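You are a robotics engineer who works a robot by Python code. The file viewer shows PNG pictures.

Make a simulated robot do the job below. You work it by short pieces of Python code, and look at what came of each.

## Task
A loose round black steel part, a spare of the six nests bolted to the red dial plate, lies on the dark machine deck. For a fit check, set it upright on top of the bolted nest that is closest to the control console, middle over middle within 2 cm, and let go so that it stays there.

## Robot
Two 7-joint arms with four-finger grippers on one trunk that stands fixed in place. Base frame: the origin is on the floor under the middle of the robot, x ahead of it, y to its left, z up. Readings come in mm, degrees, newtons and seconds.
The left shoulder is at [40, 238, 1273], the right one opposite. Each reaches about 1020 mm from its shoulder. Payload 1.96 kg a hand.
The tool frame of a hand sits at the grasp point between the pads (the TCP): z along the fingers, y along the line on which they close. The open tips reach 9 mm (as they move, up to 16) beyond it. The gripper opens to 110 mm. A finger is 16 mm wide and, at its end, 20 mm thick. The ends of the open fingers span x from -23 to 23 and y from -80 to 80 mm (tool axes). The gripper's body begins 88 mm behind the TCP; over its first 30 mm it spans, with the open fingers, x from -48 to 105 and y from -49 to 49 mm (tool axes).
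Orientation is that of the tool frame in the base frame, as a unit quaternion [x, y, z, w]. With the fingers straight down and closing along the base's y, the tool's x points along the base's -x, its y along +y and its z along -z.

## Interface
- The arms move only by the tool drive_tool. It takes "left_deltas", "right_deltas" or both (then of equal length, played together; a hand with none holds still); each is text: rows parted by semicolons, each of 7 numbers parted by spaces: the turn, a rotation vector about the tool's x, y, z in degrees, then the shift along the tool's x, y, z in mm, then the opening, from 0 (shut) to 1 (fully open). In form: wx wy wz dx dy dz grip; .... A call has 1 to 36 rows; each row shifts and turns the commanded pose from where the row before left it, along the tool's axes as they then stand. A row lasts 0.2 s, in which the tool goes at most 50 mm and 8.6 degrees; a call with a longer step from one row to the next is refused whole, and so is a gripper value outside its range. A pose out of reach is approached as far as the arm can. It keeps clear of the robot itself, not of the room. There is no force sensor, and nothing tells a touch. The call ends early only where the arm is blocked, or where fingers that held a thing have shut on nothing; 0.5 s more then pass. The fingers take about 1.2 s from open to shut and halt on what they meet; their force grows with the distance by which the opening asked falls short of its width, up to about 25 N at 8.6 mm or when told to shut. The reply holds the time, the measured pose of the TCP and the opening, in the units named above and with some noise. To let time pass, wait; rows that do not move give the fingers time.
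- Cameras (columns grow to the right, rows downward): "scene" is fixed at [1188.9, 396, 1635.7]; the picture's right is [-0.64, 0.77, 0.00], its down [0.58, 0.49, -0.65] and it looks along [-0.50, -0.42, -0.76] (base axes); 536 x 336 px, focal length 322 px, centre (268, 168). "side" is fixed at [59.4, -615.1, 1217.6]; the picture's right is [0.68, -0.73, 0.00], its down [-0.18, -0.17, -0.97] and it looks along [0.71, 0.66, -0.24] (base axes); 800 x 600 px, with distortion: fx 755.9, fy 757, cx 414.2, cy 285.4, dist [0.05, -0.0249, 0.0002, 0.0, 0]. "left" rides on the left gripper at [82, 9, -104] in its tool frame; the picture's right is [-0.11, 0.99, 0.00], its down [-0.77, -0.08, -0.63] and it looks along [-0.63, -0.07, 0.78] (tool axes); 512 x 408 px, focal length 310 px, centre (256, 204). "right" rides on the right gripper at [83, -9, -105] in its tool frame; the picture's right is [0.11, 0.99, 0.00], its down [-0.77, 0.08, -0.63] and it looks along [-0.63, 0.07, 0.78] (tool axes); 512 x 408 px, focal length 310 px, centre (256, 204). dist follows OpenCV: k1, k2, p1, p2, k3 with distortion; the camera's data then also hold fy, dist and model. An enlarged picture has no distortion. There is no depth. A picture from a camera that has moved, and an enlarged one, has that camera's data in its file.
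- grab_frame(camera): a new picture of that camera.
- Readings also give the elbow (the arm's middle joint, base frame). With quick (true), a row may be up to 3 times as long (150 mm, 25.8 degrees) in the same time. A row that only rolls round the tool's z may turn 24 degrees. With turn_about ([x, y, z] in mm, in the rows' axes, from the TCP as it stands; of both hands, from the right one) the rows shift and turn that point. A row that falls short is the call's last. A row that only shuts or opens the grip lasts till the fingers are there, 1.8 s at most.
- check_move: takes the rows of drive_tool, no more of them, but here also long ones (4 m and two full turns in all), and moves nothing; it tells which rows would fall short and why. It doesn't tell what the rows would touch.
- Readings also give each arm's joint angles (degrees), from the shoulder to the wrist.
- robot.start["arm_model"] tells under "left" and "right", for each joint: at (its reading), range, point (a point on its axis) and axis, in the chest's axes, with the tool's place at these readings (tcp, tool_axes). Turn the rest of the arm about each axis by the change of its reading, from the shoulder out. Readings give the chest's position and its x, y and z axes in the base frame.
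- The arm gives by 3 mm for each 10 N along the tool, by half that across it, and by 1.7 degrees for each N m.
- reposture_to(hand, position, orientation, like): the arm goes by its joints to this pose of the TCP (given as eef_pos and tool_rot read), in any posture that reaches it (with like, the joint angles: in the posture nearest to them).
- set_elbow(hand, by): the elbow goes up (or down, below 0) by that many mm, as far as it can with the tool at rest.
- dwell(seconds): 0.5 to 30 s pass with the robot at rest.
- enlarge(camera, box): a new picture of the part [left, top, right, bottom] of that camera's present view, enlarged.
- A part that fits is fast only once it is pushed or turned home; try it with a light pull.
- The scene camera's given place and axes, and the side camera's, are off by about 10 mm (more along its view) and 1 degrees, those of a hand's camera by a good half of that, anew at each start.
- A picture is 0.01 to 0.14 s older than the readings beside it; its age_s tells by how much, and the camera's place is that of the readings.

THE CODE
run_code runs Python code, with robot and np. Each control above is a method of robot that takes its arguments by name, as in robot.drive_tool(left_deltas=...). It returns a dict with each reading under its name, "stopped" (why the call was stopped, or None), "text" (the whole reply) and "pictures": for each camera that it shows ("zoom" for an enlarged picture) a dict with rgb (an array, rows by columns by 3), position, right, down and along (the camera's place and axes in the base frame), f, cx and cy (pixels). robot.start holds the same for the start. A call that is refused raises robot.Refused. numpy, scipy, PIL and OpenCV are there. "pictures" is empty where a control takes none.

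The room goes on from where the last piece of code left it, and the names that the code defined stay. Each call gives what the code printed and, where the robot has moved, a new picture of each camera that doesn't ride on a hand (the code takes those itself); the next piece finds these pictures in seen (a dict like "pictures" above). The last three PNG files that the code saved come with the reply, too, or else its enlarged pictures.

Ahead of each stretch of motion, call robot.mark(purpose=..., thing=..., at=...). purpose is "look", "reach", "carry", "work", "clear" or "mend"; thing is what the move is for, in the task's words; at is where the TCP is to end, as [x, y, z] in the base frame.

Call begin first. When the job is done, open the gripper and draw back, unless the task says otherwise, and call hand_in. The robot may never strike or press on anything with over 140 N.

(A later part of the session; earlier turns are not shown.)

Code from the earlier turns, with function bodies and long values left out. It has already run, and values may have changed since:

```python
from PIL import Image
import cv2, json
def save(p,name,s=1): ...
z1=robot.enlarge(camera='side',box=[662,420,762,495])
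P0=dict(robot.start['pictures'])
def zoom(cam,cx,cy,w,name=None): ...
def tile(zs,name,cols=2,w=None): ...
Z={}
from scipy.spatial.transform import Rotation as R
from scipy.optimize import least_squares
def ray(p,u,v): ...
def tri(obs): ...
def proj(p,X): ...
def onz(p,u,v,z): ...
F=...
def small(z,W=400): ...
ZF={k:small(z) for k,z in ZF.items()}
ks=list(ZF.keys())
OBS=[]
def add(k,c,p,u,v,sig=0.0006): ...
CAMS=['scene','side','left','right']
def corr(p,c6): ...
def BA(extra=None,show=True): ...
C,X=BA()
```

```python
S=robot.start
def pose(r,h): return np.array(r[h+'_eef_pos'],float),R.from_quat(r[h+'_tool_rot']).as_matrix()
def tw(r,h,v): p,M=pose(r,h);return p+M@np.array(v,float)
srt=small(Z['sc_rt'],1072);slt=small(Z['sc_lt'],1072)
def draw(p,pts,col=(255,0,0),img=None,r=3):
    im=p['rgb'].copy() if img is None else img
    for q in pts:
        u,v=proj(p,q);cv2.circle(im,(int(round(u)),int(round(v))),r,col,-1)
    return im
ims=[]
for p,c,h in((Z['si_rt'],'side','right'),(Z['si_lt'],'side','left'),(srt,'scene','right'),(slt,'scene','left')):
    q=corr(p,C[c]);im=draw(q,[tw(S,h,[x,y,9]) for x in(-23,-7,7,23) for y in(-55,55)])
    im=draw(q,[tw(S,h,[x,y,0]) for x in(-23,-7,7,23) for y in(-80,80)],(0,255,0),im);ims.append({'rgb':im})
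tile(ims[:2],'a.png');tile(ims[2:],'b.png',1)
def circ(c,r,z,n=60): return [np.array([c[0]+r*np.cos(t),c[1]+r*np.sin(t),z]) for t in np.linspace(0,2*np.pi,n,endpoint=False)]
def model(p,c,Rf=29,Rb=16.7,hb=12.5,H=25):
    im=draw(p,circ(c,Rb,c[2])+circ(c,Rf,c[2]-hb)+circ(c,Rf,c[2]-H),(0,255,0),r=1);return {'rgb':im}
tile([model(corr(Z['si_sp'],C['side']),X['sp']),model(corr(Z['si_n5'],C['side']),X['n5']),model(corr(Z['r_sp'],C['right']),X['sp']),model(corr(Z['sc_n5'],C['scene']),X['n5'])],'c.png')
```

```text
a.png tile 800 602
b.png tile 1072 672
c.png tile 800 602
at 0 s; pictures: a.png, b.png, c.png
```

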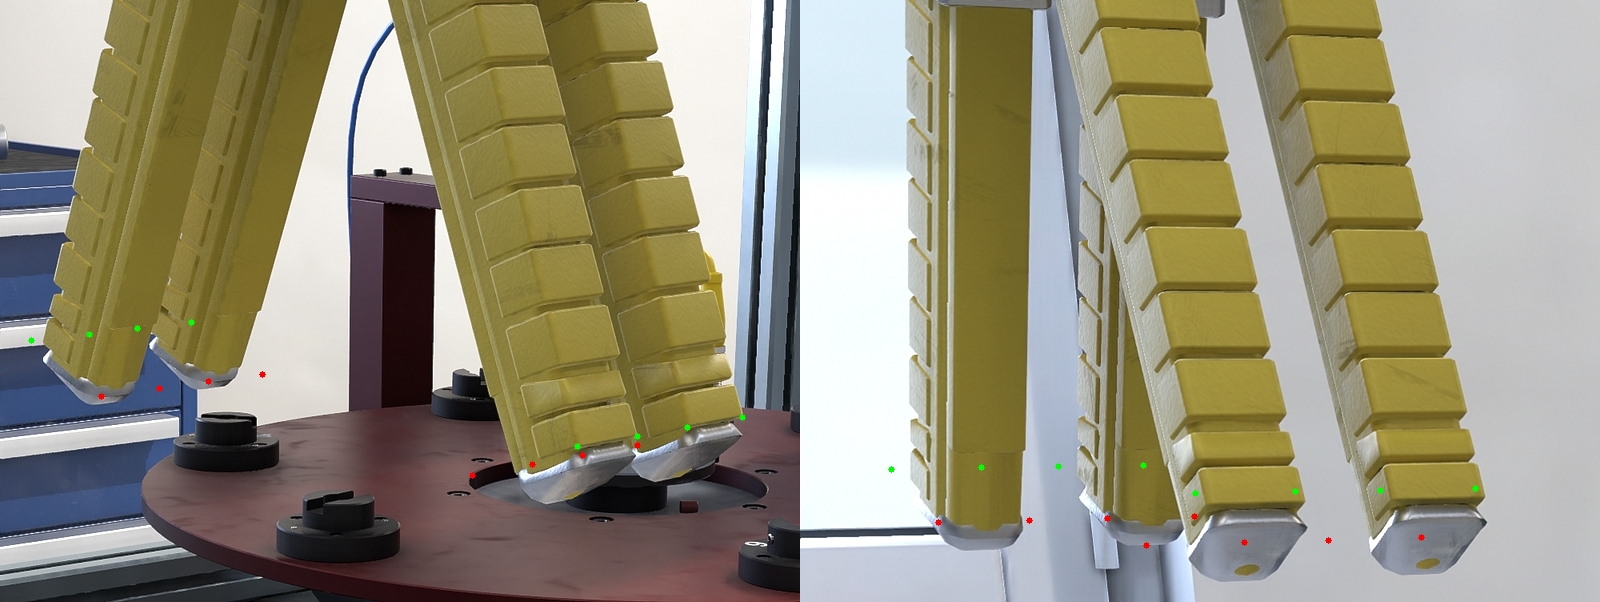

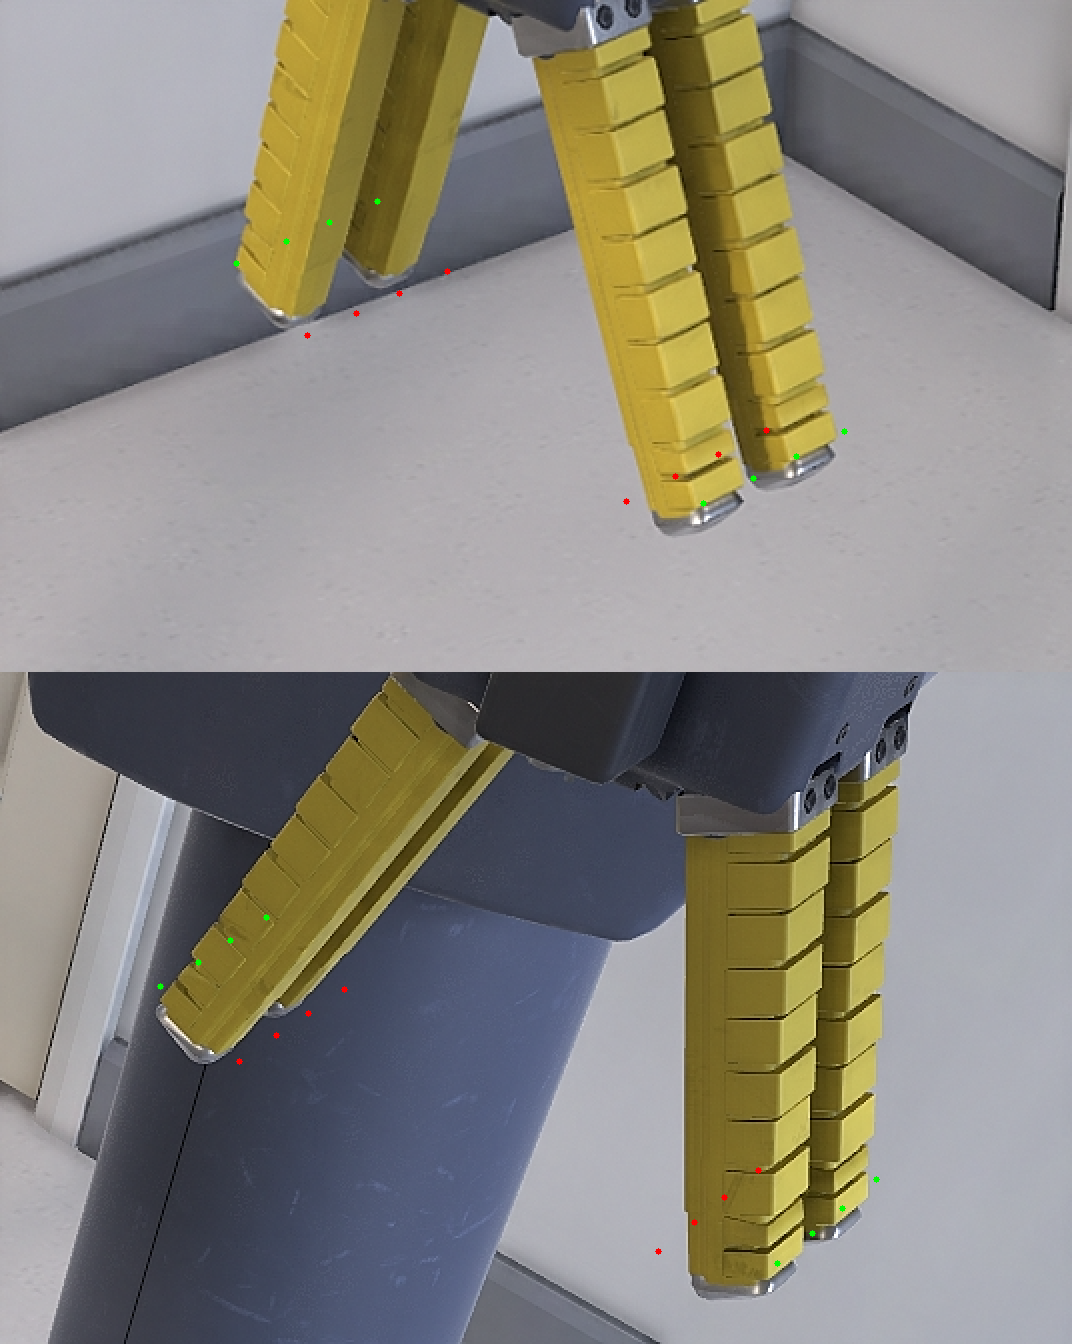

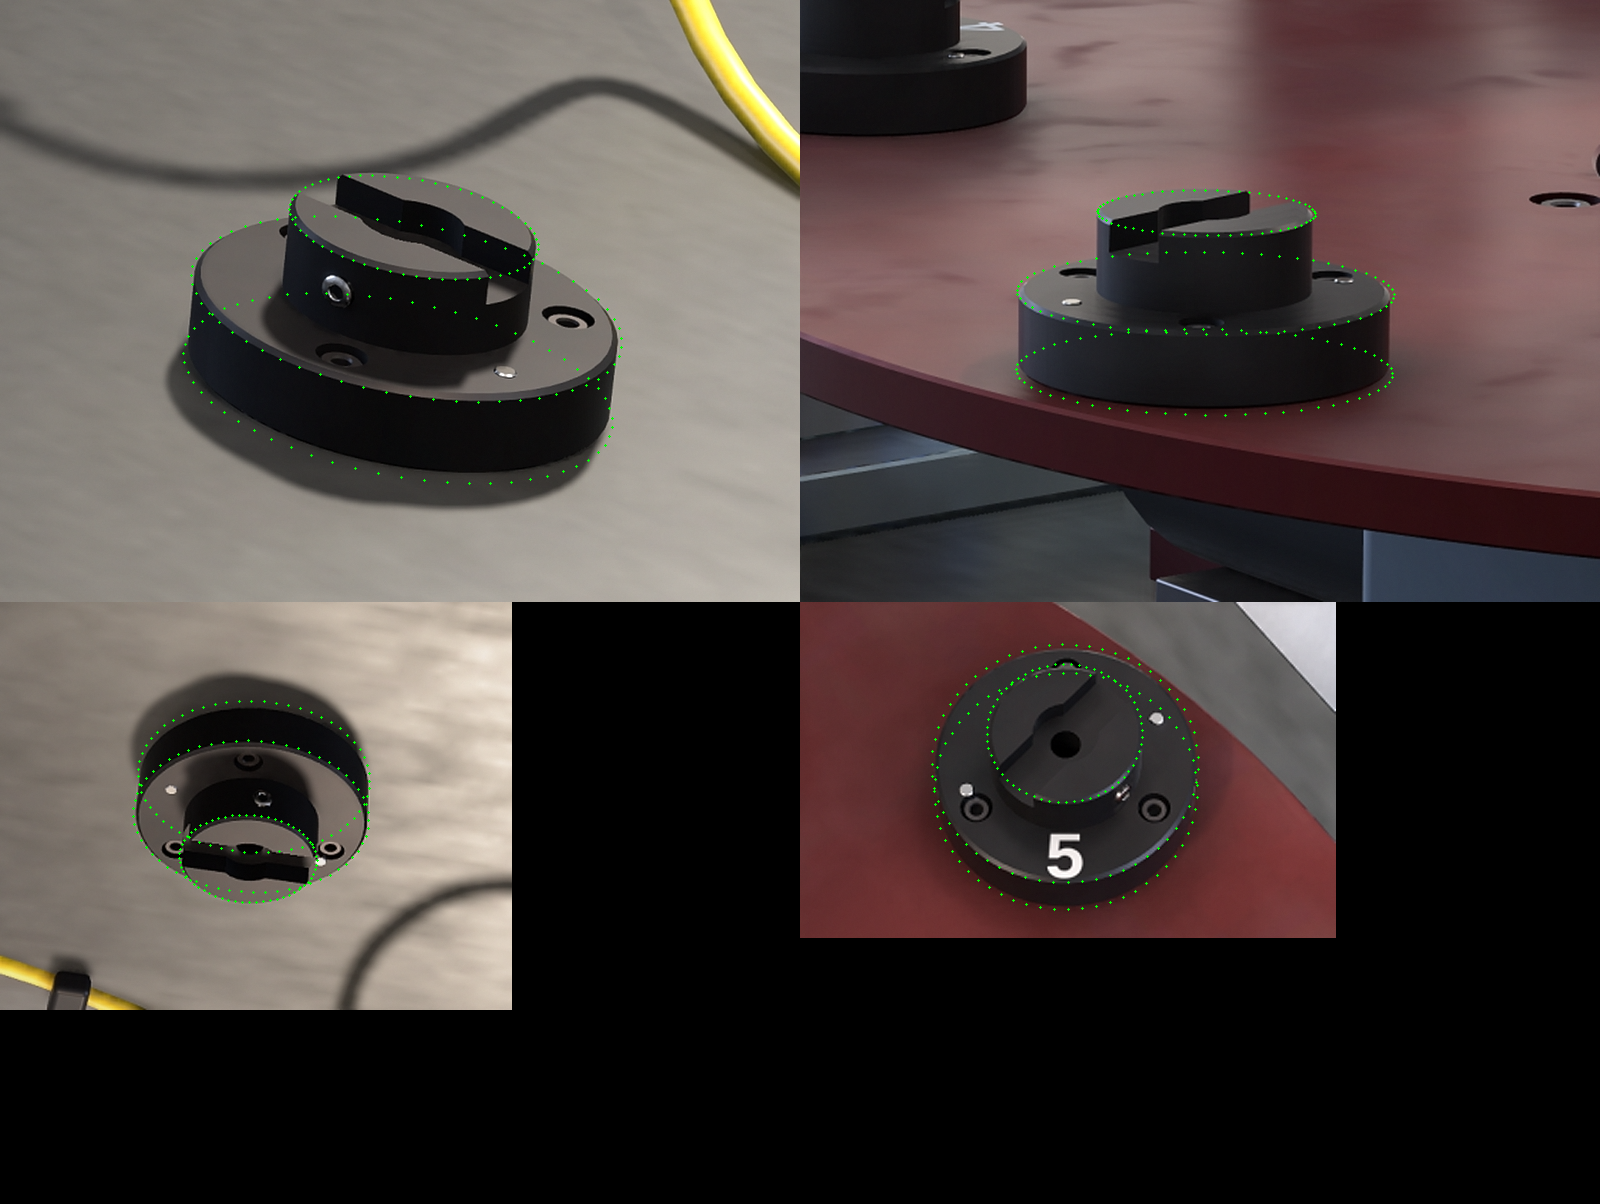

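```python
Z['sc_lh']=zoom('scene',430,50,160);save(Z['sc_lh'],'a.png',2)
Z['si_rh']=zoom('side',410,110,290,'b.png')
Z['sc_door']=zoom('scene',190,62,198);save(Z['sc_door'],'c.png',2)
sc=corr(P0['scene'],C['scene']);si=corr(P0['side'],C['side'])
print('deck corner R',onz(sc,173,99,799),'edge',onz(sc,389,335,799),'L corner',onz(si,252,316,799))
print('sensor base',onz(si,667,384,801))
print('dial edge',[onz(sc,*uv,949).round() for uv in((210,200.5),(260,212),(295,248),(315,300),(130,228),(90,272))])
print('nests',[onz(sc,*uv,973).round() for uv in((179,211),(265,228),(297,320),(99,275))])
AM=S['arm_model']['right']
def fk(q,AM=AM,all=False):
    Rm=np.eye(3);t=np.zeros(3);pts=[]
    for i in range(7):
        p=np.array(AM['point'][i]);a=np.array(AM['axis'][i]);a=a/np.linalg.norm(a)
        pts.append(Rm@p+t+[0.5,0.2,1273.5])
        Ri=R.from_rotvec(a*np.radians(q[i]-AM['at'][i])).as_matrix()
        t=t+Rm@(p-Ri@p);Rm=Rm@Ri
    P=Rm@np.array(AM['tcp'])+t+[0.5,0.2,1273.5];M=Rm@np.array(AM['tool_axes']).T
    return (P,M,pts) if all else (P,M)
for q4 in(2,5,10,15,20,25,30,40):
    q=np.array(AM['at']);q[3]=q4;P,M,pts=fk(q,all=True);print(q4,np.linalg.norm(pts[5]-pts[1]).round(1))
```

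```text
Traceback (most recent call last):
  File "code7", line 2, in <module>
    Z['sc_lh']=zoom('scene',430,50,160);save(Z['sc_lh'],'a.png',2)
               ~~~~^^^^^^^^^^^^^^^^^^^^
  File "code3", line 5, in zoom
    z=robot.enlarge(camera=cam,box=[cx-w/2,cy-h/2,cx+w/2,cy+h/2])['pictures']['zoom']
      ~~~~~~~~~~~~~^^^^^^^^^^^^^^^^^^^^^^^^^^^^^^^^^^^^^^^^^^^^^^
Refused: -0.14925373134328623 is not a number from 0 to 336
at 0 s; pictures: none, as the robot has not moved
```

```python
Z['sc_lh']=zoom('scene',430,51,160);save(Z['sc_lh'],'a.png',2)
Z['si_rh']=zoom('side',410,110,290,'b.png')
Z['sc_door']=zoom('scene',190,63,198);save(Z['sc_door'],'c.png',2)
sc=corr(P0['scene'],C['scene']);si=corr(P0['side'],C['side'])
print('deck corner R',onz(sc,173,99,799),'edge',onz(sc,389,335,799),'L corner',onz(si,252,316,799))
print('sensor base',onz(si,667,384,801))
print('dial edge',[onz(sc,*uv,949).round() for uv in((210,200.5),(260,212),(295,248),(315,300),(130,228),(90,272))])
print('nests',[onz(sc,*uv,973).round() for uv in((179,211),(265,228),(297,320),(99,275))])
AM=S['arm_model']['right']
def fk(q,AM=AM,all=False):
    Rm=np.eye(3);t=np.zeros(3);pts=[]
    for i in range(7):
        p=np.array(AM['point'][i]);a=np.array(AM['axis'][i]);a=a/np.linalg.norm(a)
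        pts.append(Rm@p+t+[0.5,0.2,1273.5])
        Ri=R.from_rotvec(a*np.radians(q[i]-AM['at'][i])).as_matrix()
        t=t+Rm@(p-Ri@p);Rm=Rm@Ri
    P=Rm@np.array(AM['tcp'])+t+[0.5,0.2,1273.5];M=Rm@np.array(AM['tool_axes']).T
    return (P,M,pts) if all else (P,M)
for q4 in(2,5,10,15,20,25,30,40):
    q=np.array(AM['at']);q[3]=q4;P,M,pts=fk(q,all=True);print(q4,np.linalg.norm(pts[5]-pts[1]).round(1))
```

```text
deck corner R [ 639.49796417 -594.56093145  799.        ] edge [869.83370816 484.68048014 799.        ] L corner [880.03642936 587.18382987 799.        ]
sensor base [1097.352879   -158.29360164  801.        ]
dial edge [array([938., -24., 949.]), array([881.,  96., 949.]), array([901., 220., 949.]), array([966., 321., 949.]), array([1116., -111.,  949.]), array([1235.,  -85.,  949.])]
nests [array([1015.,  -43.,  973.]), array([917., 143., 973.]), array([1027.,  319.,  973.]), array([1224.,  -48.,  973.])]
2 787.0
5 788.1
10 788.8
15 788.0
20 785.7
25 782.0
30 776.8
40 762.0
at 0 s; pictures: a.png, b.png, c.png
```

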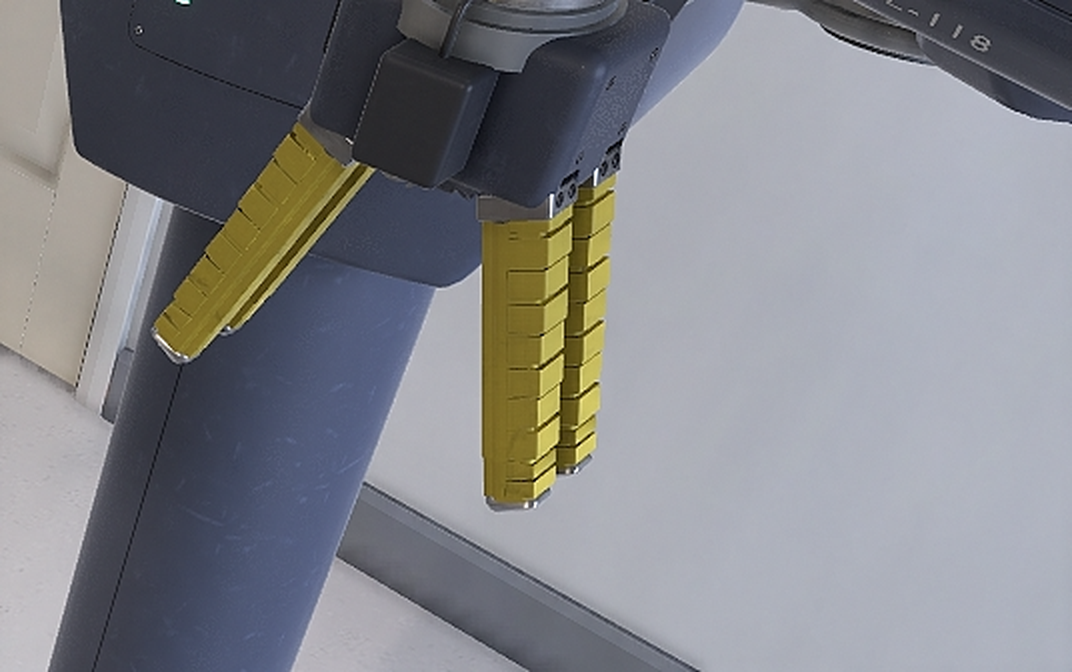

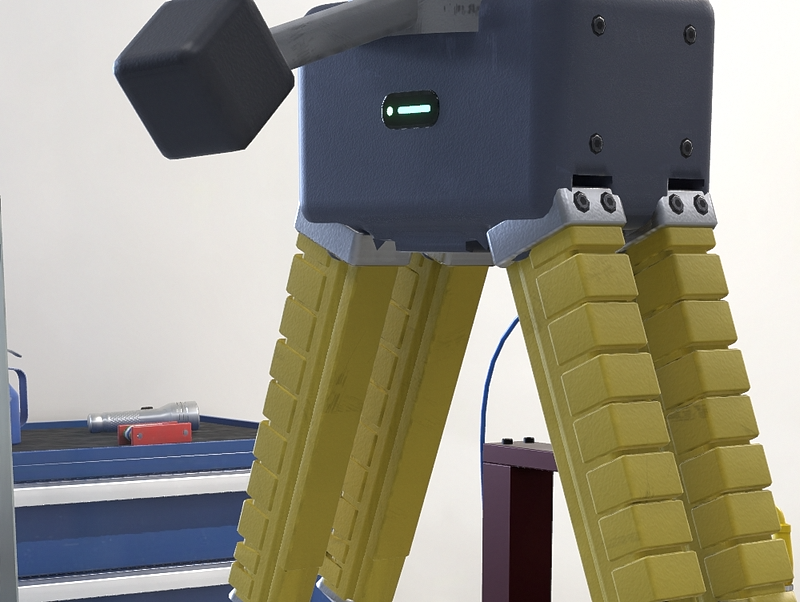

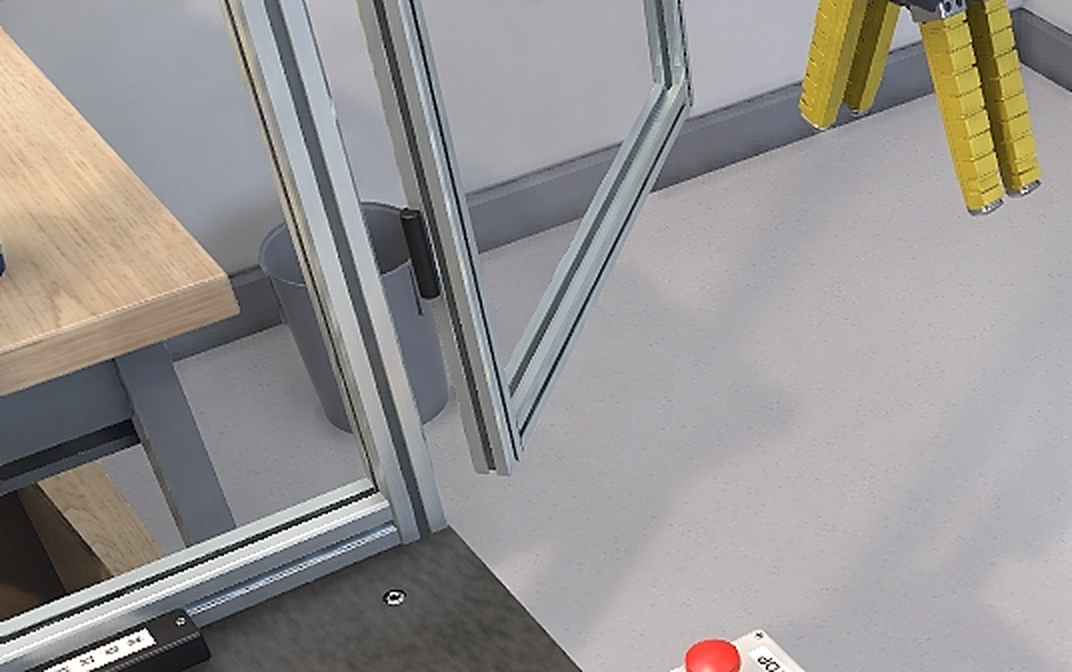

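```python
def ori(head,tilt,roll=0):
    t=np.radians(tilt)
    M=np.stack([[np.cos(t),0,np.sin(t)],[0,-1,0],[np.sin(t),0,-np.cos(t)]],1)
    return R.from_euler('z',head,degrees=True).as_matrix()@M@R.from_euler('z',roll,degrees=True).as_matrix()
def rows(p,M,way):
    out=[]
    for p2,M2,g in way:
        w=R.from_matrix(M.T@M2).as_rotvec(degrees=True);d=M.T@(np.array(p2)-p)
        out.append(' '.join('%.3f'%v for v in [*w,*d,g]));p=np.array(p2,float);M=M2
    return '; '.join(out)
p0,M0=pose(S,'right')
print(R.from_matrix(ori(0,0).T@M0).as_rotvec(degrees=True))
TILT=62
pre=np.array([822,-311,895.])
def prof(n,ramp=3):
    v=np.minimum(np.minimum(np.arange(1,n+1),np.arange(n,0,-1))/ramp,1);return np.cumsum(v)/v.sum()
def approach(r0,n=27):
    return [(p0+(pre-p0)*np.array([s,s,s**1.6]),ori(0,TILT*s,r0*(1-s)),1-0.2*s) for s in prof(n)]
r0=R.from_matrix(ori(0,0).T@M0).as_rotvec(degrees=True)[2]
for rr in (r0,r0-np.sign(r0)*360):
    w=approach(rr)
    print(rr,robot.check_move(right_deltas=rows(p0,M0,w))['text'])
    w+=[([891,-311,830],ori(0,TILT),.8),([870,-300,960],ori(2,TILT),.8),([860,-150,1050],ori(8,TILT),.8),([915,141,1050],ori(23,TILT),.8),([919,143,1003],ori(23,TILT),.8)]
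    print(robot.check_move(right_deltas=rows(p0,M0,w)))
```

```text
[  -0.            0.17501664 -174.84161998]
-174.8416199843628 right hand would fall short: row 21, 22, 23, 24, 25, 26, 27 (row 21: joint 5 at its end (1 is at the shoulder); short by 9.0 mm and 3.0 degrees; another posture of the arm reaches the last pose)
{'stopped': None, 'text': 'right hand would fall short: row 21, 22, 23, 24, 25, 26, 27, 28, 29, 30, 31 (row 21: joint 5 at its end (1 is at the shoulder); short by 9.0 mm and 3.0 degrees; another posture of the arm reaches the last pose)', 'right hand would fall short': 'row 21, 22, 23, 24, 25, 26, 27, 28, 29, 30, 31 (row 21: joint 5 at its end (1 is at the shoulder); short by 9.0 mm and 3.0 degrees; another posture of the arm reaches the last pose)', 'pictures': {}}
185.1583800156372 right hand would fall short: row 9, 10, 11, 12, 13, 14, 15, 16, 17, 18, 19, 20, 21, 22, 23, 24, 25, 26, 27 (row 9: joint 3, 7 at its end (1 is at the shoulder); short by 12.0 mm and 5.0 degrees; another posture of the arm reaches the last pose)
{'stopped': None, 'text': 'right hand would fall short: row 9, 10, 11, 12, 13, 14, 15, 16, 17, 18, 19, 20, 21, 22, 23, 24, 25, 26, 27, 28, 29, 30, 31, 32 (row 9: joint 3, 7 at its end (1 is at the shoulder); short by 12.0 mm and 5.0 degrees; another posture of the arm reaches the last pose)', 'right hand would fall short': 'row 9, 10, 11, 12, 13, 14, 15, 16, 17, 18, 19, 20, 21, 22, 23, 24, 25, 26, 27, 28, 29, 30, 31, 32 (row 9: joint 3, 7 at its end (1 is at the shoulder); short by 12.0 mm and 5.0 degrees; another posture of the arm reaches the last pose)', 'pictures': {}}
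at 0 s; pictures: scene, side
```

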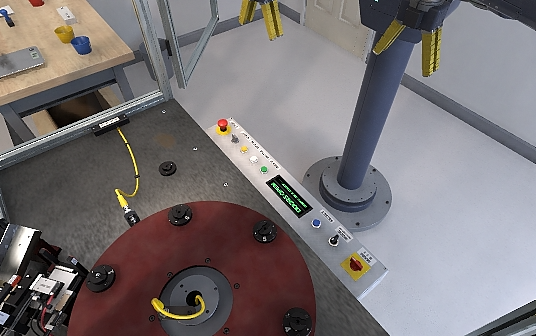

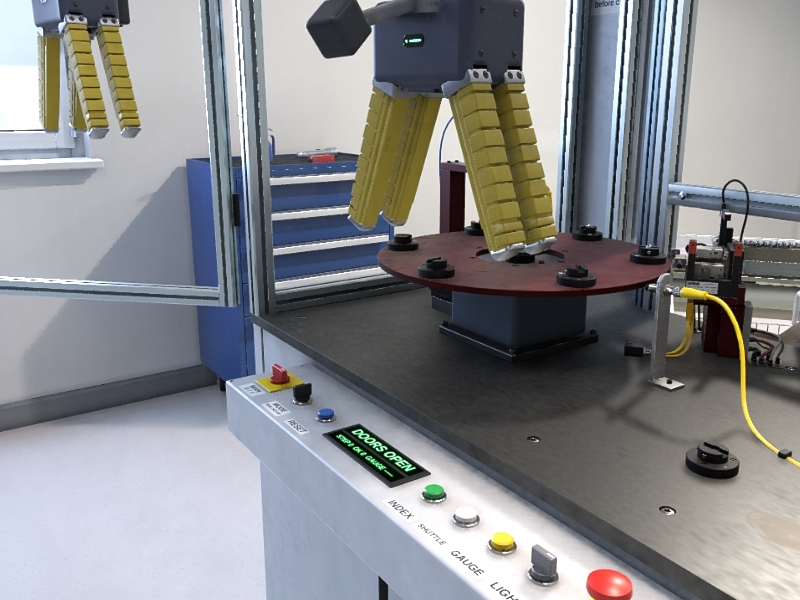

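```python
RNG=np.array(AM['range'])
def swivel(pts):
    s,e,w=pts[1],pts[3],pts[5];a=(w-s)/np.linalg.norm(w-s)
    up=np.array([0,0,1.])-a*a[2];up/=np.linalg.norm(up);out=np.cross(a,up)
    return np.degrees(np.arctan2((e-s)@up,(e-s)@out))   # 0: elbow out to the right, 90: up
def ik(P,M,sw,q0):
    def f(q):
        p,m,pts=fk(q,all=True)
        return np.r_[p-P,R.from_matrix(m.T@M).as_rotvec(degrees=True)*3,((swivel(pts)-sw+180)%360-180)]
    s=least_squares(f,q0,method='lm');return (s.x+180)%360-180,s.cost
print('start swivel',swivel(fk(np.array(AM['at']),all=True)[2]))
keyp={'pre0':(pre,ori(0,62)),'grasp0':([891,-311,830],ori(0,62)),'grasp-20':([891,-311,830],ori(-20,62)),'grasp+20':([891,-311,830],ori(20,62)),'mid':([860,-150,1050],ori(8,62)),'place':([919,143,1003],ori(23,62))}
for k,(P,M) in keyp.items():
    print(k)
    for sw in(-90,-60,-30,0,30,60):
        sols=[]
        for q5,q6,q7 in((-150,40,30),(0,-40,-150),(60,-40,150),(150,40,90)):
            q,c=ik(np.array(P,float),M,sw,np.array([70,25,-90-sw,45,q5,q6,q7],float))
            if c<1e-3 and not any(np.abs(q-s).max()<1 for s in sols): sols.append(q)
        print('  ',sw,[(s.round().astype(int).tolist(),bool(((s>RNG[:,0])&(s<RNG[:,1])).all())) for s in sols], fk(sols[0],all=True)[2][3].round() if sols else None)
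```

```text
start swivel -1.8222385462029589
pre0
   -90 [([30, 4, 6, 81, 173, 58, -24], False), ([30, 4, 6, 81, 24, -58, -173], False)] [ 291. -270.  909.]
   -60 [([32, 20, -19, 81, 176, 54, 6], False), ([32, 20, -19, 81, 24, -54, -146], True)] [ 290. -383.  936.]
   -30 [([43, 35, -49, 81, 176, 50, 37], False), ([43, 35, -49, 81, 22, -50, -117], True)] [ 314. -468. 1010.]
   0 [([63, 41, -86, 81, 173, 46, 71], False), ([63, 41, -86, 81, 17, -46, -85], True)] [ 357. -504. 1112.]
   30 [([84, 37, -124, 81, 168, 45, 105], False), ([84, 37, -124, 81, 11, -45, -51], True)] [ 408. -480. 1214.]
   60 [([96, 24, -155, 81, 162, 47, 139], False), ([96, 24, -155, 81, 6, -47, -17], False)] [ 452. -403. 1289.]
grasp0
   -90 [([40, 4, 5, 53, -178, 36, -22], False), ([40, 4, 5, 53, 20, -36, 177], False)] [ 347. -273.  955.]
   -60 [([41, 16, -23, 53, -177, 33, 9], False), ([41, 16, -23, 53, 20, -33, -155], True)] [ 348. -344.  972.]
   -30 [([49, 25, -53, 53, -179, 30, 42], False), ([49, 25, -53, 53, 16, -30, -123], True)] [ 366. -398. 1018.]
   0 [([61, 29, -87, 53, 175, 28, 78], False), ([61, 29, -87, 53, 9, -28, -88], True)] [ 396. -421. 1081.]
   30 [([74, 26, -120, 53, 168, 28, 114], False), ([74, 26, -120, 53, 2, -28, -51], True)] [ 431. -406. 1144.]
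   60 [([83, 18, -151, 53, 162, 31, 148], False), ([83, 18, -151, 53, -2, -31, -16], False)] [ 460. -357. 1190.]
grasp-20
   -90 [([41, 0, 0, 50, 138, 40, 26], True), ([41, 0, 0, 50, -21, -40, -133], True)] [ 358. -240.  963.]
   -60 [([44, 11, -28, 50, 146, 48, 44], True), ([44, 11, -28, 50, -9, -48, -111], True)] [ 366. -306.  979.]
   -30 [([52, 19, -58, 50, 157, 52, 63], True), ([52, 19, -58, 50, 5, -52, -90], True)] [ 387. -355. 1022.]
   0 [([63, 22, -90, 50, 169, 53, 82], False), ([63, 22, -90, 50, 17, -53, -70], True)] [ 417. -373. 1081.]
   30 [([74, 19, -122, 50, -178, 50, 103], False), ([74, 19, -122, 50, 29, -50, -51], True)] [ 447. -355. 1140.]
   60 [([82, 11, -152, 50, -165, 44, 125], False), ([82, 11, -152, 50, 38, -44, -32], False)] [ 470. -307. 1184.]
grasp+20
   -90 [([44, 8, 9, 43, -146, 47, -68], True), ([44, 8, 9, 43, 59, -47, 137], True)] [ 367. -308.  982.]
   -60 [([45, 18, -20, 43, -125, 35, -52], True), ([45, 18, -20, 43, 73, -35, 146], True)] [ 362. -364.  995.]
   -30 [([51, 26, -51, 43, -102, 21, -40], True), ([51, 26, -51, 43, 89, -21, 151], True)] [ 371. -409. 1032.]
   0 [([61, 30, -84, 43, -57, 7, -51], True), ([61, 30, -84, 43, 127, -7, 133], True)] [ 393. -429. 1082.]
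   30 [([72, 28, -117, 43, 72, 11, -154], True)] [ 420. -419. 1133.]
   60 [([80, 21, -149, 43, 96, 25, -159], False), ([80, 21, -149, 43, -71, -25, 34], False)] [ 447. -383. 1169.]
mid
   -90 [([43, -4, -4, 83, 161, 77, -24], True), ([43, -4, -4, 83, 24, -77, -161], True)] [ 368. -206.  976.]
   -60 [([48, 13, -29, 83, 171, 73, 2], False), ([48, 13, -29, 83, 32, -73, -137], True)] [ 385. -321. 1007.]
   -30 [([61, 26, -58, 83, -178, 66, 29], False), ([61, 26, -58, 83, 38, -66, -115], True)] [ 409. -404. 1090.]
   0 [([80, 30, -91, 83, -171, 56, 58], False), ([80, 30, -91, 83, 39, -56, -92], True)] [ 433. -433. 1204.]
   30 [([99, 25, -124, 83, -169, 45, 91], False), ([99, 25, -124, 83, 34, -45, -65], True)] [ 451. -400. 1318.]
   60 [([111, 12, -153, 83, -177, 37, 130], False), ([111, 12, -153, 83, 22, -37, -31], False)] [ 459. -314. 1401.]
place
   -90 [([62, -21, -11, 32, 169, 39, -9], False), ([62, -21, -11, 32, 9, -39, -169], True)] [ 417.  -74. 1107.]
   -60 [([65, -14, -39, 32, -176, 38, 8], False), ([65, -14, -39, 32, 23, -38, -152], True)] [ 435. -107. 1117.]
   -30 [([71, -10, -67, 32, -161, 34, 26], True), ([71, -10, -67, 32, 37, -34, -137], True)] [ 451. -131. 1144.]
   0 [([78, -9, -95, 32, -146, 28, 44], True), ([78, -9, -95, 32, 48, -28, -121], True)] [ 462. -137. 1181.]
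   30 [([85, -11, -123, 32, -132, 20, 64], True), ([85, -11, -123, 32, 58, -20, -106], True)] [ 466. -124. 1218.]
   60 [([90, -17, -151, 32, -122, 11, 88], False), ([90, -17, -151, 32, 63, -11, -86], False)] [ 460.  -96. 1245.]
at 0 s; pictures: none, as the robot has not moved
```

```python
pre=np.array([825,-311,900.])
qa=np.array(S['right_joint angles']);qb,c=ik(pre,ori(0,62),0,np.array([63,41,-86,81,17,-46,-85.]))
print(qb.round(1),c)
for s in np.linspace(0,1,15):
    P,M,pts=fk(qa+(qb-qa)*s,all=True)
    u=(pre-p0)/np.linalg.norm(pre-p0)
    hp=np.array([P+M@v for v in([23,80,9],[-23,80,9],[23,-80,9],[-23,-80,9],[105,0,-100],[-48,0,-100])])
    print(round(s,2),P.round(),'dev',np.linalg.norm(np.cross(P-p0,u)).round(),'z',M[:,2].round(2),'elbow',pts[3].round(),'wrist',pts[5].round(),'min',hp.min(0).round(),'max',hp.max(0).round())
```

```text
[ 63.2  41.  -86.1  80.6  18.  -46.4 -85.4] 6.464702397012033e-26
0.0 [ 450. -276. 1131.] dev 1.0 z [-0. -0. -1.] elbow [ 308. -588. 1325.] wrist [ 450. -276. 1359.] min [ 346. -358. 1122.] max [ 498. -194. 1231.]
0.07 [ 460. -239. 1120.] dev 40.0 z [-0.05  0.17 -0.98] elbow [ 317. -583. 1314.] wrist [ 472. -277. 1344.] min [ 361. -318. 1096.] max [ 513. -157. 1225.]
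0.14 [ 470. -200. 1114.] dev 79.0 z [-0.1   0.34 -0.93] elbow [ 325. -578. 1302.] wrist [ 493. -278. 1327.] min [ 377. -274. 1076.] max [ 527. -119. 1223.]
0.21 [ 484. -162. 1114.] dev 118.0 z [-0.12  0.51 -0.85] elbow [ 332. -572. 1289.] wrist [ 513. -279. 1308.] min [ 396. -228. 1063.] max [ 543.  -86. 1224.]
0.29 [ 505. -127. 1120.] dev 154.0 z [-0.12  0.67 -0.73] elbow [ 339. -567. 1275.] wrist [ 531. -280. 1287.] min [ 419. -204. 1058.] max [ 561.  -60. 1228.]
0.36 [ 533. -100. 1129.] dev 187.0 z [-0.07  0.8  -0.6 ] elbow [ 345. -561. 1261.] wrist [ 548. -282. 1264.] min [ 449. -192. 1060.] max [ 592.  -43. 1234.]
0.43 [ 569.  -81. 1138.] dev 214.0 z [ 0.02  0.89 -0.45] elbow [ 350. -555. 1246.] wrist [ 564. -284. 1241.] min [ 485. -185. 1065.] max [ 638.  -39. 1241.]
0.5 [ 613.  -74. 1143.] dev 234.0 z [ 0.15  0.94 -0.32] elbow [ 354. -549. 1231.] wrist [ 578. -287. 1215.] min [ 528. -183. 1070.] max [ 688.  -49. 1244.]
0.57 [ 662.  -79. 1140.] dev 243.0 z [ 0.31  0.93 -0.21] elbow [ 358. -543. 1215.] wrist [ 591. -289. 1188.] min [ 576. -188. 1072.] max [ 740.  -52. 1242.]
0.64 [ 712.  -96. 1127.] dev 239.0 z [ 0.49  0.86 -0.15] elbow [ 360. -536. 1199.] wrist [ 601. -292. 1160.] min [ 625. -199. 1067.] max [ 788.  -51. 1232.]
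0.71 [ 759. -125. 1102.] dev 220.0 z [ 0.65  0.75 -0.13] elbow [ 362. -530. 1183.] wrist [ 610. -296. 1131.] min [ 674. -216. 1051.] max [ 827.  -65. 1212.]
0.79 [ 797. -164. 1064.] dev 186.0 z [ 0.79  0.59 -0.16] elbow [ 363. -524. 1166.] wrist [ 617. -299. 1101.] min [ 717. -237. 1023.] max [ 853.  -92. 1182.]
0.86 [ 822. -211. 1016.] dev 136.0 z [ 0.88  0.41 -0.24] elbow [ 362. -517. 1149.] wrist [ 621. -303. 1070.] min [ 726. -283.  984.] max [ 869. -131. 1141.]
0.93 [ 832. -261.  960.] dev 73.0 z [ 0.92  0.2  -0.35] elbow [ 361. -510. 1132.] wrist [ 624. -307. 1039.] min [ 725. -339.  933.] max [ 866. -178. 1093.]
1.0 [ 825. -311.  900.] dev 0.0 z [ 0.88  0.   -0.47] elbow [ 359. -504. 1115.] wrist [ 624. -311. 1007.] min [ 714. -391.  875.] max [ 844. -231. 1040.]
at 0 s; pictures: none, as the robot has not moved
```

```python
HEAD=28;MG=ori(HEAD,TILT);hd=np.array([np.cos(np.radians(HEAD)),np.sin(np.radians(HEAD)),0])
g0=np.array([888.5,-311,830])+hd*1
pre=g0-hd*45+[0,0,60]
def approach(n=23):
    return [(p0+(pre-p0)*np.array([s,s,s**1.3]),ori(HEAD,TILT*s,(r0+HEAD)*(1-s)),1-0.22*s) for s in prof(n)]
print(R.from_matrix(ori(HEAD,0,r0+HEAD).T@M0).as_rotvec(degrees=True))
def bez(P,s):
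    P=[np.array(p,float) for p in P]
    while len(P)>1: P=[a+(b-a)*s for a,b in zip(P[:-1],P[1:])]
    return P[0]
pl=np.array([917,142,1004.])
w=approach()
w2=[(g0,MG,.78)]+[(bez([g0,g0+[-10,0,220],pl+[-40,-230,70],pl+[0,0,35]],s),MG,.78) for s in np.linspace(.1,1,10)]+[(pl,MG,.78),(pl-hd*70+[0,0,70],MG,.78)]
print(robot.check_move(right_deltas=rows(p0,M0,w+w2))['text'])
q=qa.copy()
for P,M,g in w+w2:
    q,c=ik(P,M,0,q);pts=fk(q,all=True)[2];print(P.round(),q.round(),round(c,2),pts[3].round(),pts[5].round())
print(max(np.linalg.norm([float(x) for x in r.split()[:3]]) for r in rows(p0,M0,w).split(';')))
```

```text
[-1.14473949e-01  5.15656930e-03 -8.50150420e-05]
every row is in reach
[ 455. -278. 1130.] [ 103.   57.  -92.  127. -116.  113. -139.] 0.0 [ 303. -590. 1334.] [ 452. -280. 1358.]
[ 468. -280. 1127.] [ 103.   57.  -92.  126. -117.  110. -135.] 0.0 [ 302. -592. 1331.] [ 457. -285. 1354.]
[ 487. -282. 1120.] [ 102.   58.  -92.  124. -118.  107. -128.] 0.0 [ 300. -595. 1325.] [ 466. -293. 1347.]
[ 506. -285. 1112.] [ 100.   58.  -92.  123. -120.  103. -121.] 0.0 [ 298. -597. 1318.] [ 475. -301. 1337.]
[ 525. -287. 1103.] [  98.   59.  -92.  121. -121.   99. -114.] 0.0 [ 297. -599. 1310.] [ 484. -309. 1327.]
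[ 544. -290. 1094.] [  96.   59.  -92.  120. -122.   95. -107.] 0.0 [ 296. -600. 1301.] [ 493. -317. 1314.]
[ 563. -293. 1084.] [  94.   59.  -91.  118. -123.   91. -100.] 0.0 [ 295. -601. 1292.] [ 502. -325. 1301.]
[ 582. -295. 1074.] [  92.   59.  -91.  116. -124.   86.  -93.] 0.0 [ 295. -602. 1282.] [ 511. -333. 1287.]
[ 601. -298. 1063.] [  90.   59.  -90.  114. -125.   82.  -86.] 0.0 [ 295. -602. 1272.] [ 521. -341. 1271.]
[ 621. -300. 1051.] [  87.   59.  -89.  112. -125.   77.  -78.] 0.0 [ 296. -601. 1261.] [ 530. -348. 1255.]
[ 640. -303. 1039.] [  85.   59.  -88.  109. -126.   72.  -71.] 0.0 [ 297. -600. 1250.] [ 540. -356. 1238.]
[ 659. -306. 1027.] [  82.   58.  -87.  107. -126.   67.  -64.] 0.0 [ 298. -598. 1239.] [ 551. -363. 1219.]
[ 678. -308. 1015.] [  79.   58.  -86.  104. -127.   62.  -57.] 0.0 [ 300. -595. 1227.] [ 561. -370. 1200.]
[ 697. -311. 1002.] [  77.   57.  -86.  101. -126.   57.  -50.] 0.0 [ 303. -591. 1215.] [ 572. -377. 1181.]
[ 716. -313.  989.] [  75.   56.  -85.   97. -126.   51.  -43.] 0.0 [ 307. -586. 1203.] [ 583. -384. 1160.]
[ 735. -316.  976.] [  72.   55.  -84.   94. -125.   46.  -36.] 0.0 [ 311. -580. 1191.] [ 595. -391. 1139.]
[ 754. -319.  962.] [  70.   53.  -83.   90. -123.   40.  -30.] 0.0 [ 316. -573. 1179.] [ 606. -397. 1117.]
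[ 773. -321.  948.] [  68.   51.  -83.   85. -121.   34.  -25.] 0.0 [ 322. -564. 1166.] [ 619. -403. 1094.]
[ 792. -324.  934.] [  67.   49.  -82.   80. -116.   28.  -21.] 0.0 [ 329. -553. 1153.] [ 631. -409. 1070.]
[ 811. -326.  919.] [  65.   47.  -82.   74. -109.   22.  -20.] 0.0 [ 337. -540. 1140.] [ 644. -415. 1046.]
[ 831. -329.  905.] [ 64.  44. -82.  68. -95.  17. -26.] 0.0 [ 346. -525. 1127.] [ 658. -421. 1022.]
[ 843. -331.  895.] [ 63.  42. -82.  63. -79.  15. -37.] 0.0 [ 353. -512. 1119.] [ 667. -424. 1005.]
[ 850. -332.  890.] [ 62.  41. -82.  60. -69.  14. -44.] 0.0 [ 357. -505. 1114.] [ 672. -426.  997.]
[ 889. -311.  830.] [ 61.  28. -83.  36. -31.  21. -88.] 0.0 [ 399. -417. 1083.] [ 712. -405.  937.]
[ 887. -304.  890.] [ 65.  34. -84.  50. -58.  16. -56.] 0.0 [ 391. -460. 1116.] [ 709. -398.  997.]
[ 885. -286.  940.] [ 69.  37. -85.  59. -85.  16. -26.] 0.0 [ 390. -478. 1143.] [ 707. -380. 1046.]
[ 883. -256.  979.] [  73.   37.  -87.   65. -105.   18.   -3.] 0.0 [ 396. -481. 1165.] [ 706. -351. 1086.]
[ 883. -217. 1009.] [  76.   36.  -88.   69. -120.   21.   12.] 0.0 [ 407. -471. 1182.] [ 706. -312. 1116.]
[ 884. -171. 1030.] [  78.   33.  -89.   71. -130.   25.   23.] 0.0 [ 422. -451. 1194.] [ 707. -265. 1137.]
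[ 887. -117. 1044.] [  80.   28.  -90.   71. -138.   29.   31.] 0.0 [ 439. -419. 1202.] [ 709. -211. 1151.]
[ 892.  -57. 1051.] [  81.   22.  -91.   69. -143.   31.   36.] 0.0 [ 457. -377. 1206.] [ 714. -152. 1158.]
[ 898.    7. 1052.] [  81.   15.  -92.   63. -145.   33.   39.] 0.0 [ 471. -322. 1207.] [ 720.  -88. 1159.]
[ 906.   73. 1048.] [  81.    6.  -93.   54. -145.   32.   40.] 0.0 [ 479. -254. 1205.] [ 728.  -21. 1155.]
[ 917.  142. 1039.] [  81.   -5.  -94.   38. -137.   28.   34.] 0.0 [ 472. -163. 1201.] [ 739.   48. 1146.]
[ 917.  142. 1004.] [  78.   -7.  -95.   34. -136.   24.   34.] 0.0 [ 466. -150. 1182.] [ 739.   48. 1111.]
[ 855.  109. 1074.] [  83.    8.  -93.   68. -157.   44.   49.] 0.0 [ 480. -266. 1220.] [ 677.   15. 1181.]
7.5897645549779735
at 0 s; pictures: scene, side
```

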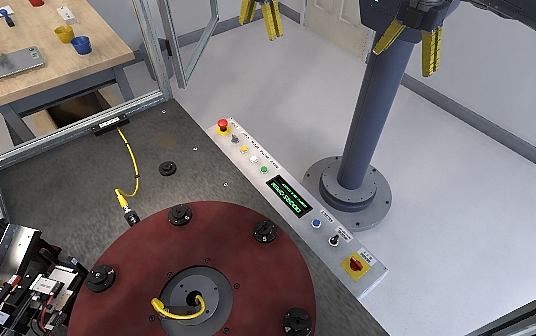

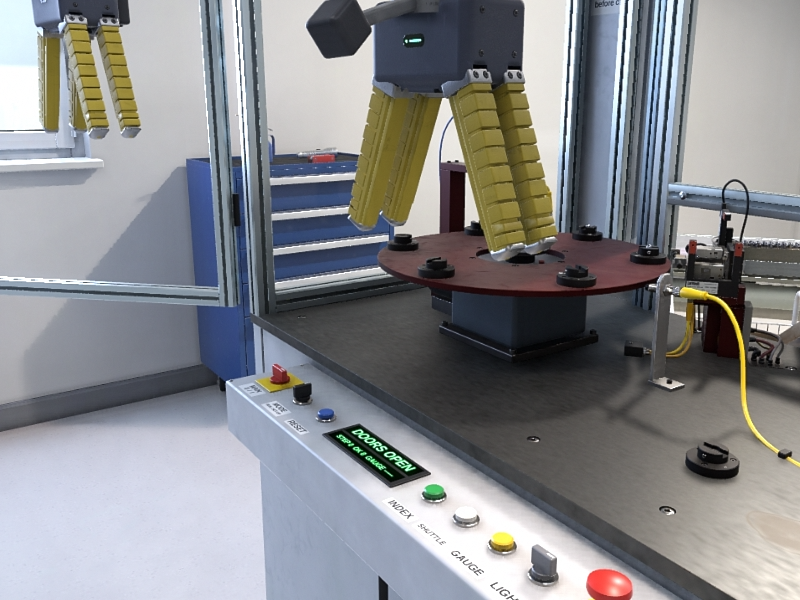

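```python
d1,d2=onz(sc,186,87,805),onz(sc,219,21,805);print('door',d1.round(),d2.round())
u=(d2-d1)[:2]/np.linalg.norm((d2-d1)[:2]);e=np.array([295,-602])-d1[:2];cl=abs(u[0]*e[1]-u[1]*e[0]);print('elbow clearance',cl)
if cl>130:
    robot.mark(purpose='reach',thing='loose round black steel part (spare nest)',at=[float(v) for v in g0])
    r1=robot.drive_tool(right_deltas=rows(p0,M0,approach()))
    print(r1['text']);cmd=pre.copy()
    p,M=pose(r1,'right');print(p-pre,R.from_matrix(MG.T@M).as_rotvec(degrees=True))
    P1=robot.grab_frame(camera='right')['pictures']['right'];save(P1,'r.png',2)
```

```text
door [ 557. -609.  805.] [  63. -922.  805.]
elbow clearance 145.97011229736674
time_s: 5.1
left_eef_pos: [411.9, 174.4, 1186.8]
left_tool_rot: [0.044, 0.999, -0.001, 0.0]
left_opening: 109.8
left_joint angles: [100.6, 42.2, -77.3, 130.0, -114.1, 124.0, -137.8]
left_elbow: [383.6, 511.6, 1344.3]
right_eef_pos: [852.1, -330.5, 889.8]
right_tool_rot: [0.832, 0.207, 0.499, -0.124]
right_opening: 87.1
right_joint angles: [46.1, 33.1, -39.6, 59.4, -110.0, 36.5, -44.6]
right_elbow: [331.4, -464.7, 1027.7]
right joints allow a turn about the tool's z of: [250.0, -130.0]
chest position: [0.4, 0.2, 1273.8]
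chest axes: [[1.0, 0.0, 0.0001], [0.0, 1.0, 0.0], [-0.0001, 0.0, 1.0]]
[ 2.44969409  1.15674876 -0.2       ] [-0.06478733 -0.09631634  0.01827885]
at 5 s; pictures: scene, side, r.png
```

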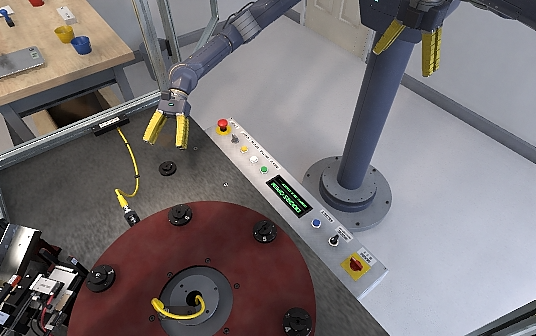

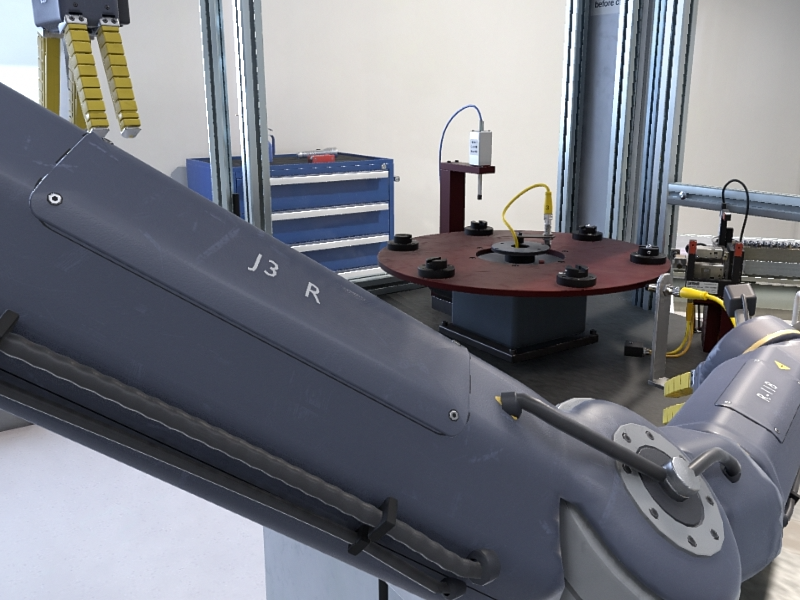

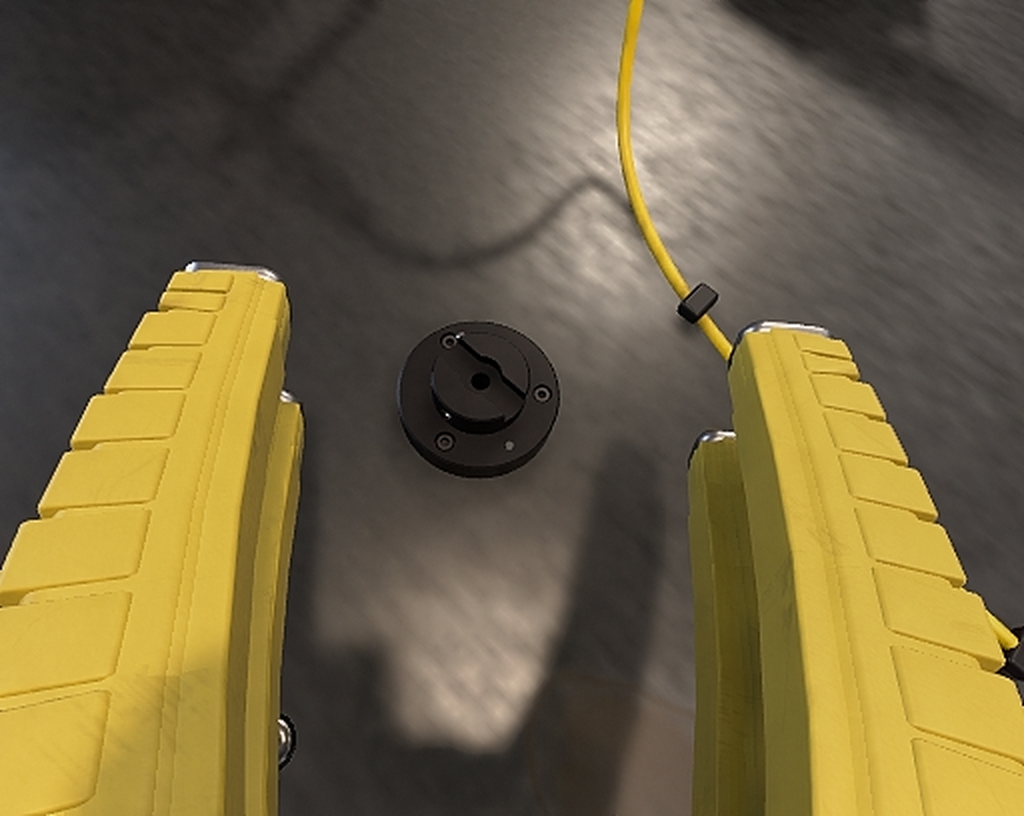

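```python
Z['r1_sp']=small(zoom('right',240,198,120),1024);save(Z['r1_sp'],'a.png')
Z['sc1']=small(zoom('scene',168,148,100),1340);save(Z['sc1'],'b.png')
Z['r1_fl']=small(zoom('right',120,170,130),768);Z['r1_fr']=small(zoom('right',385,195,130),768)
Z['si1']=zoom('side',685,395,100)
tile([Z['r1_fl'],Z['r1_fr'],Z['si1']],'c.png')
print(proj(corr(Z['r1_sp'],C['right']),X['sp']))
print([Z[k]['position'] for k in('r1_sp','r1_fl','r1_fr')],P1['position'])
```

```text
c.png tile 800 612
[597.14514508 335.42176973]
[array([ 801. , -347.1, 1011.8]), array([ 801. , -347.1, 1011.8]), array([ 801. , -347.1, 1011.8])] [ 801.  -347.1 1011.8]
at 5 s; pictures: a.png, b.png, c.png
```

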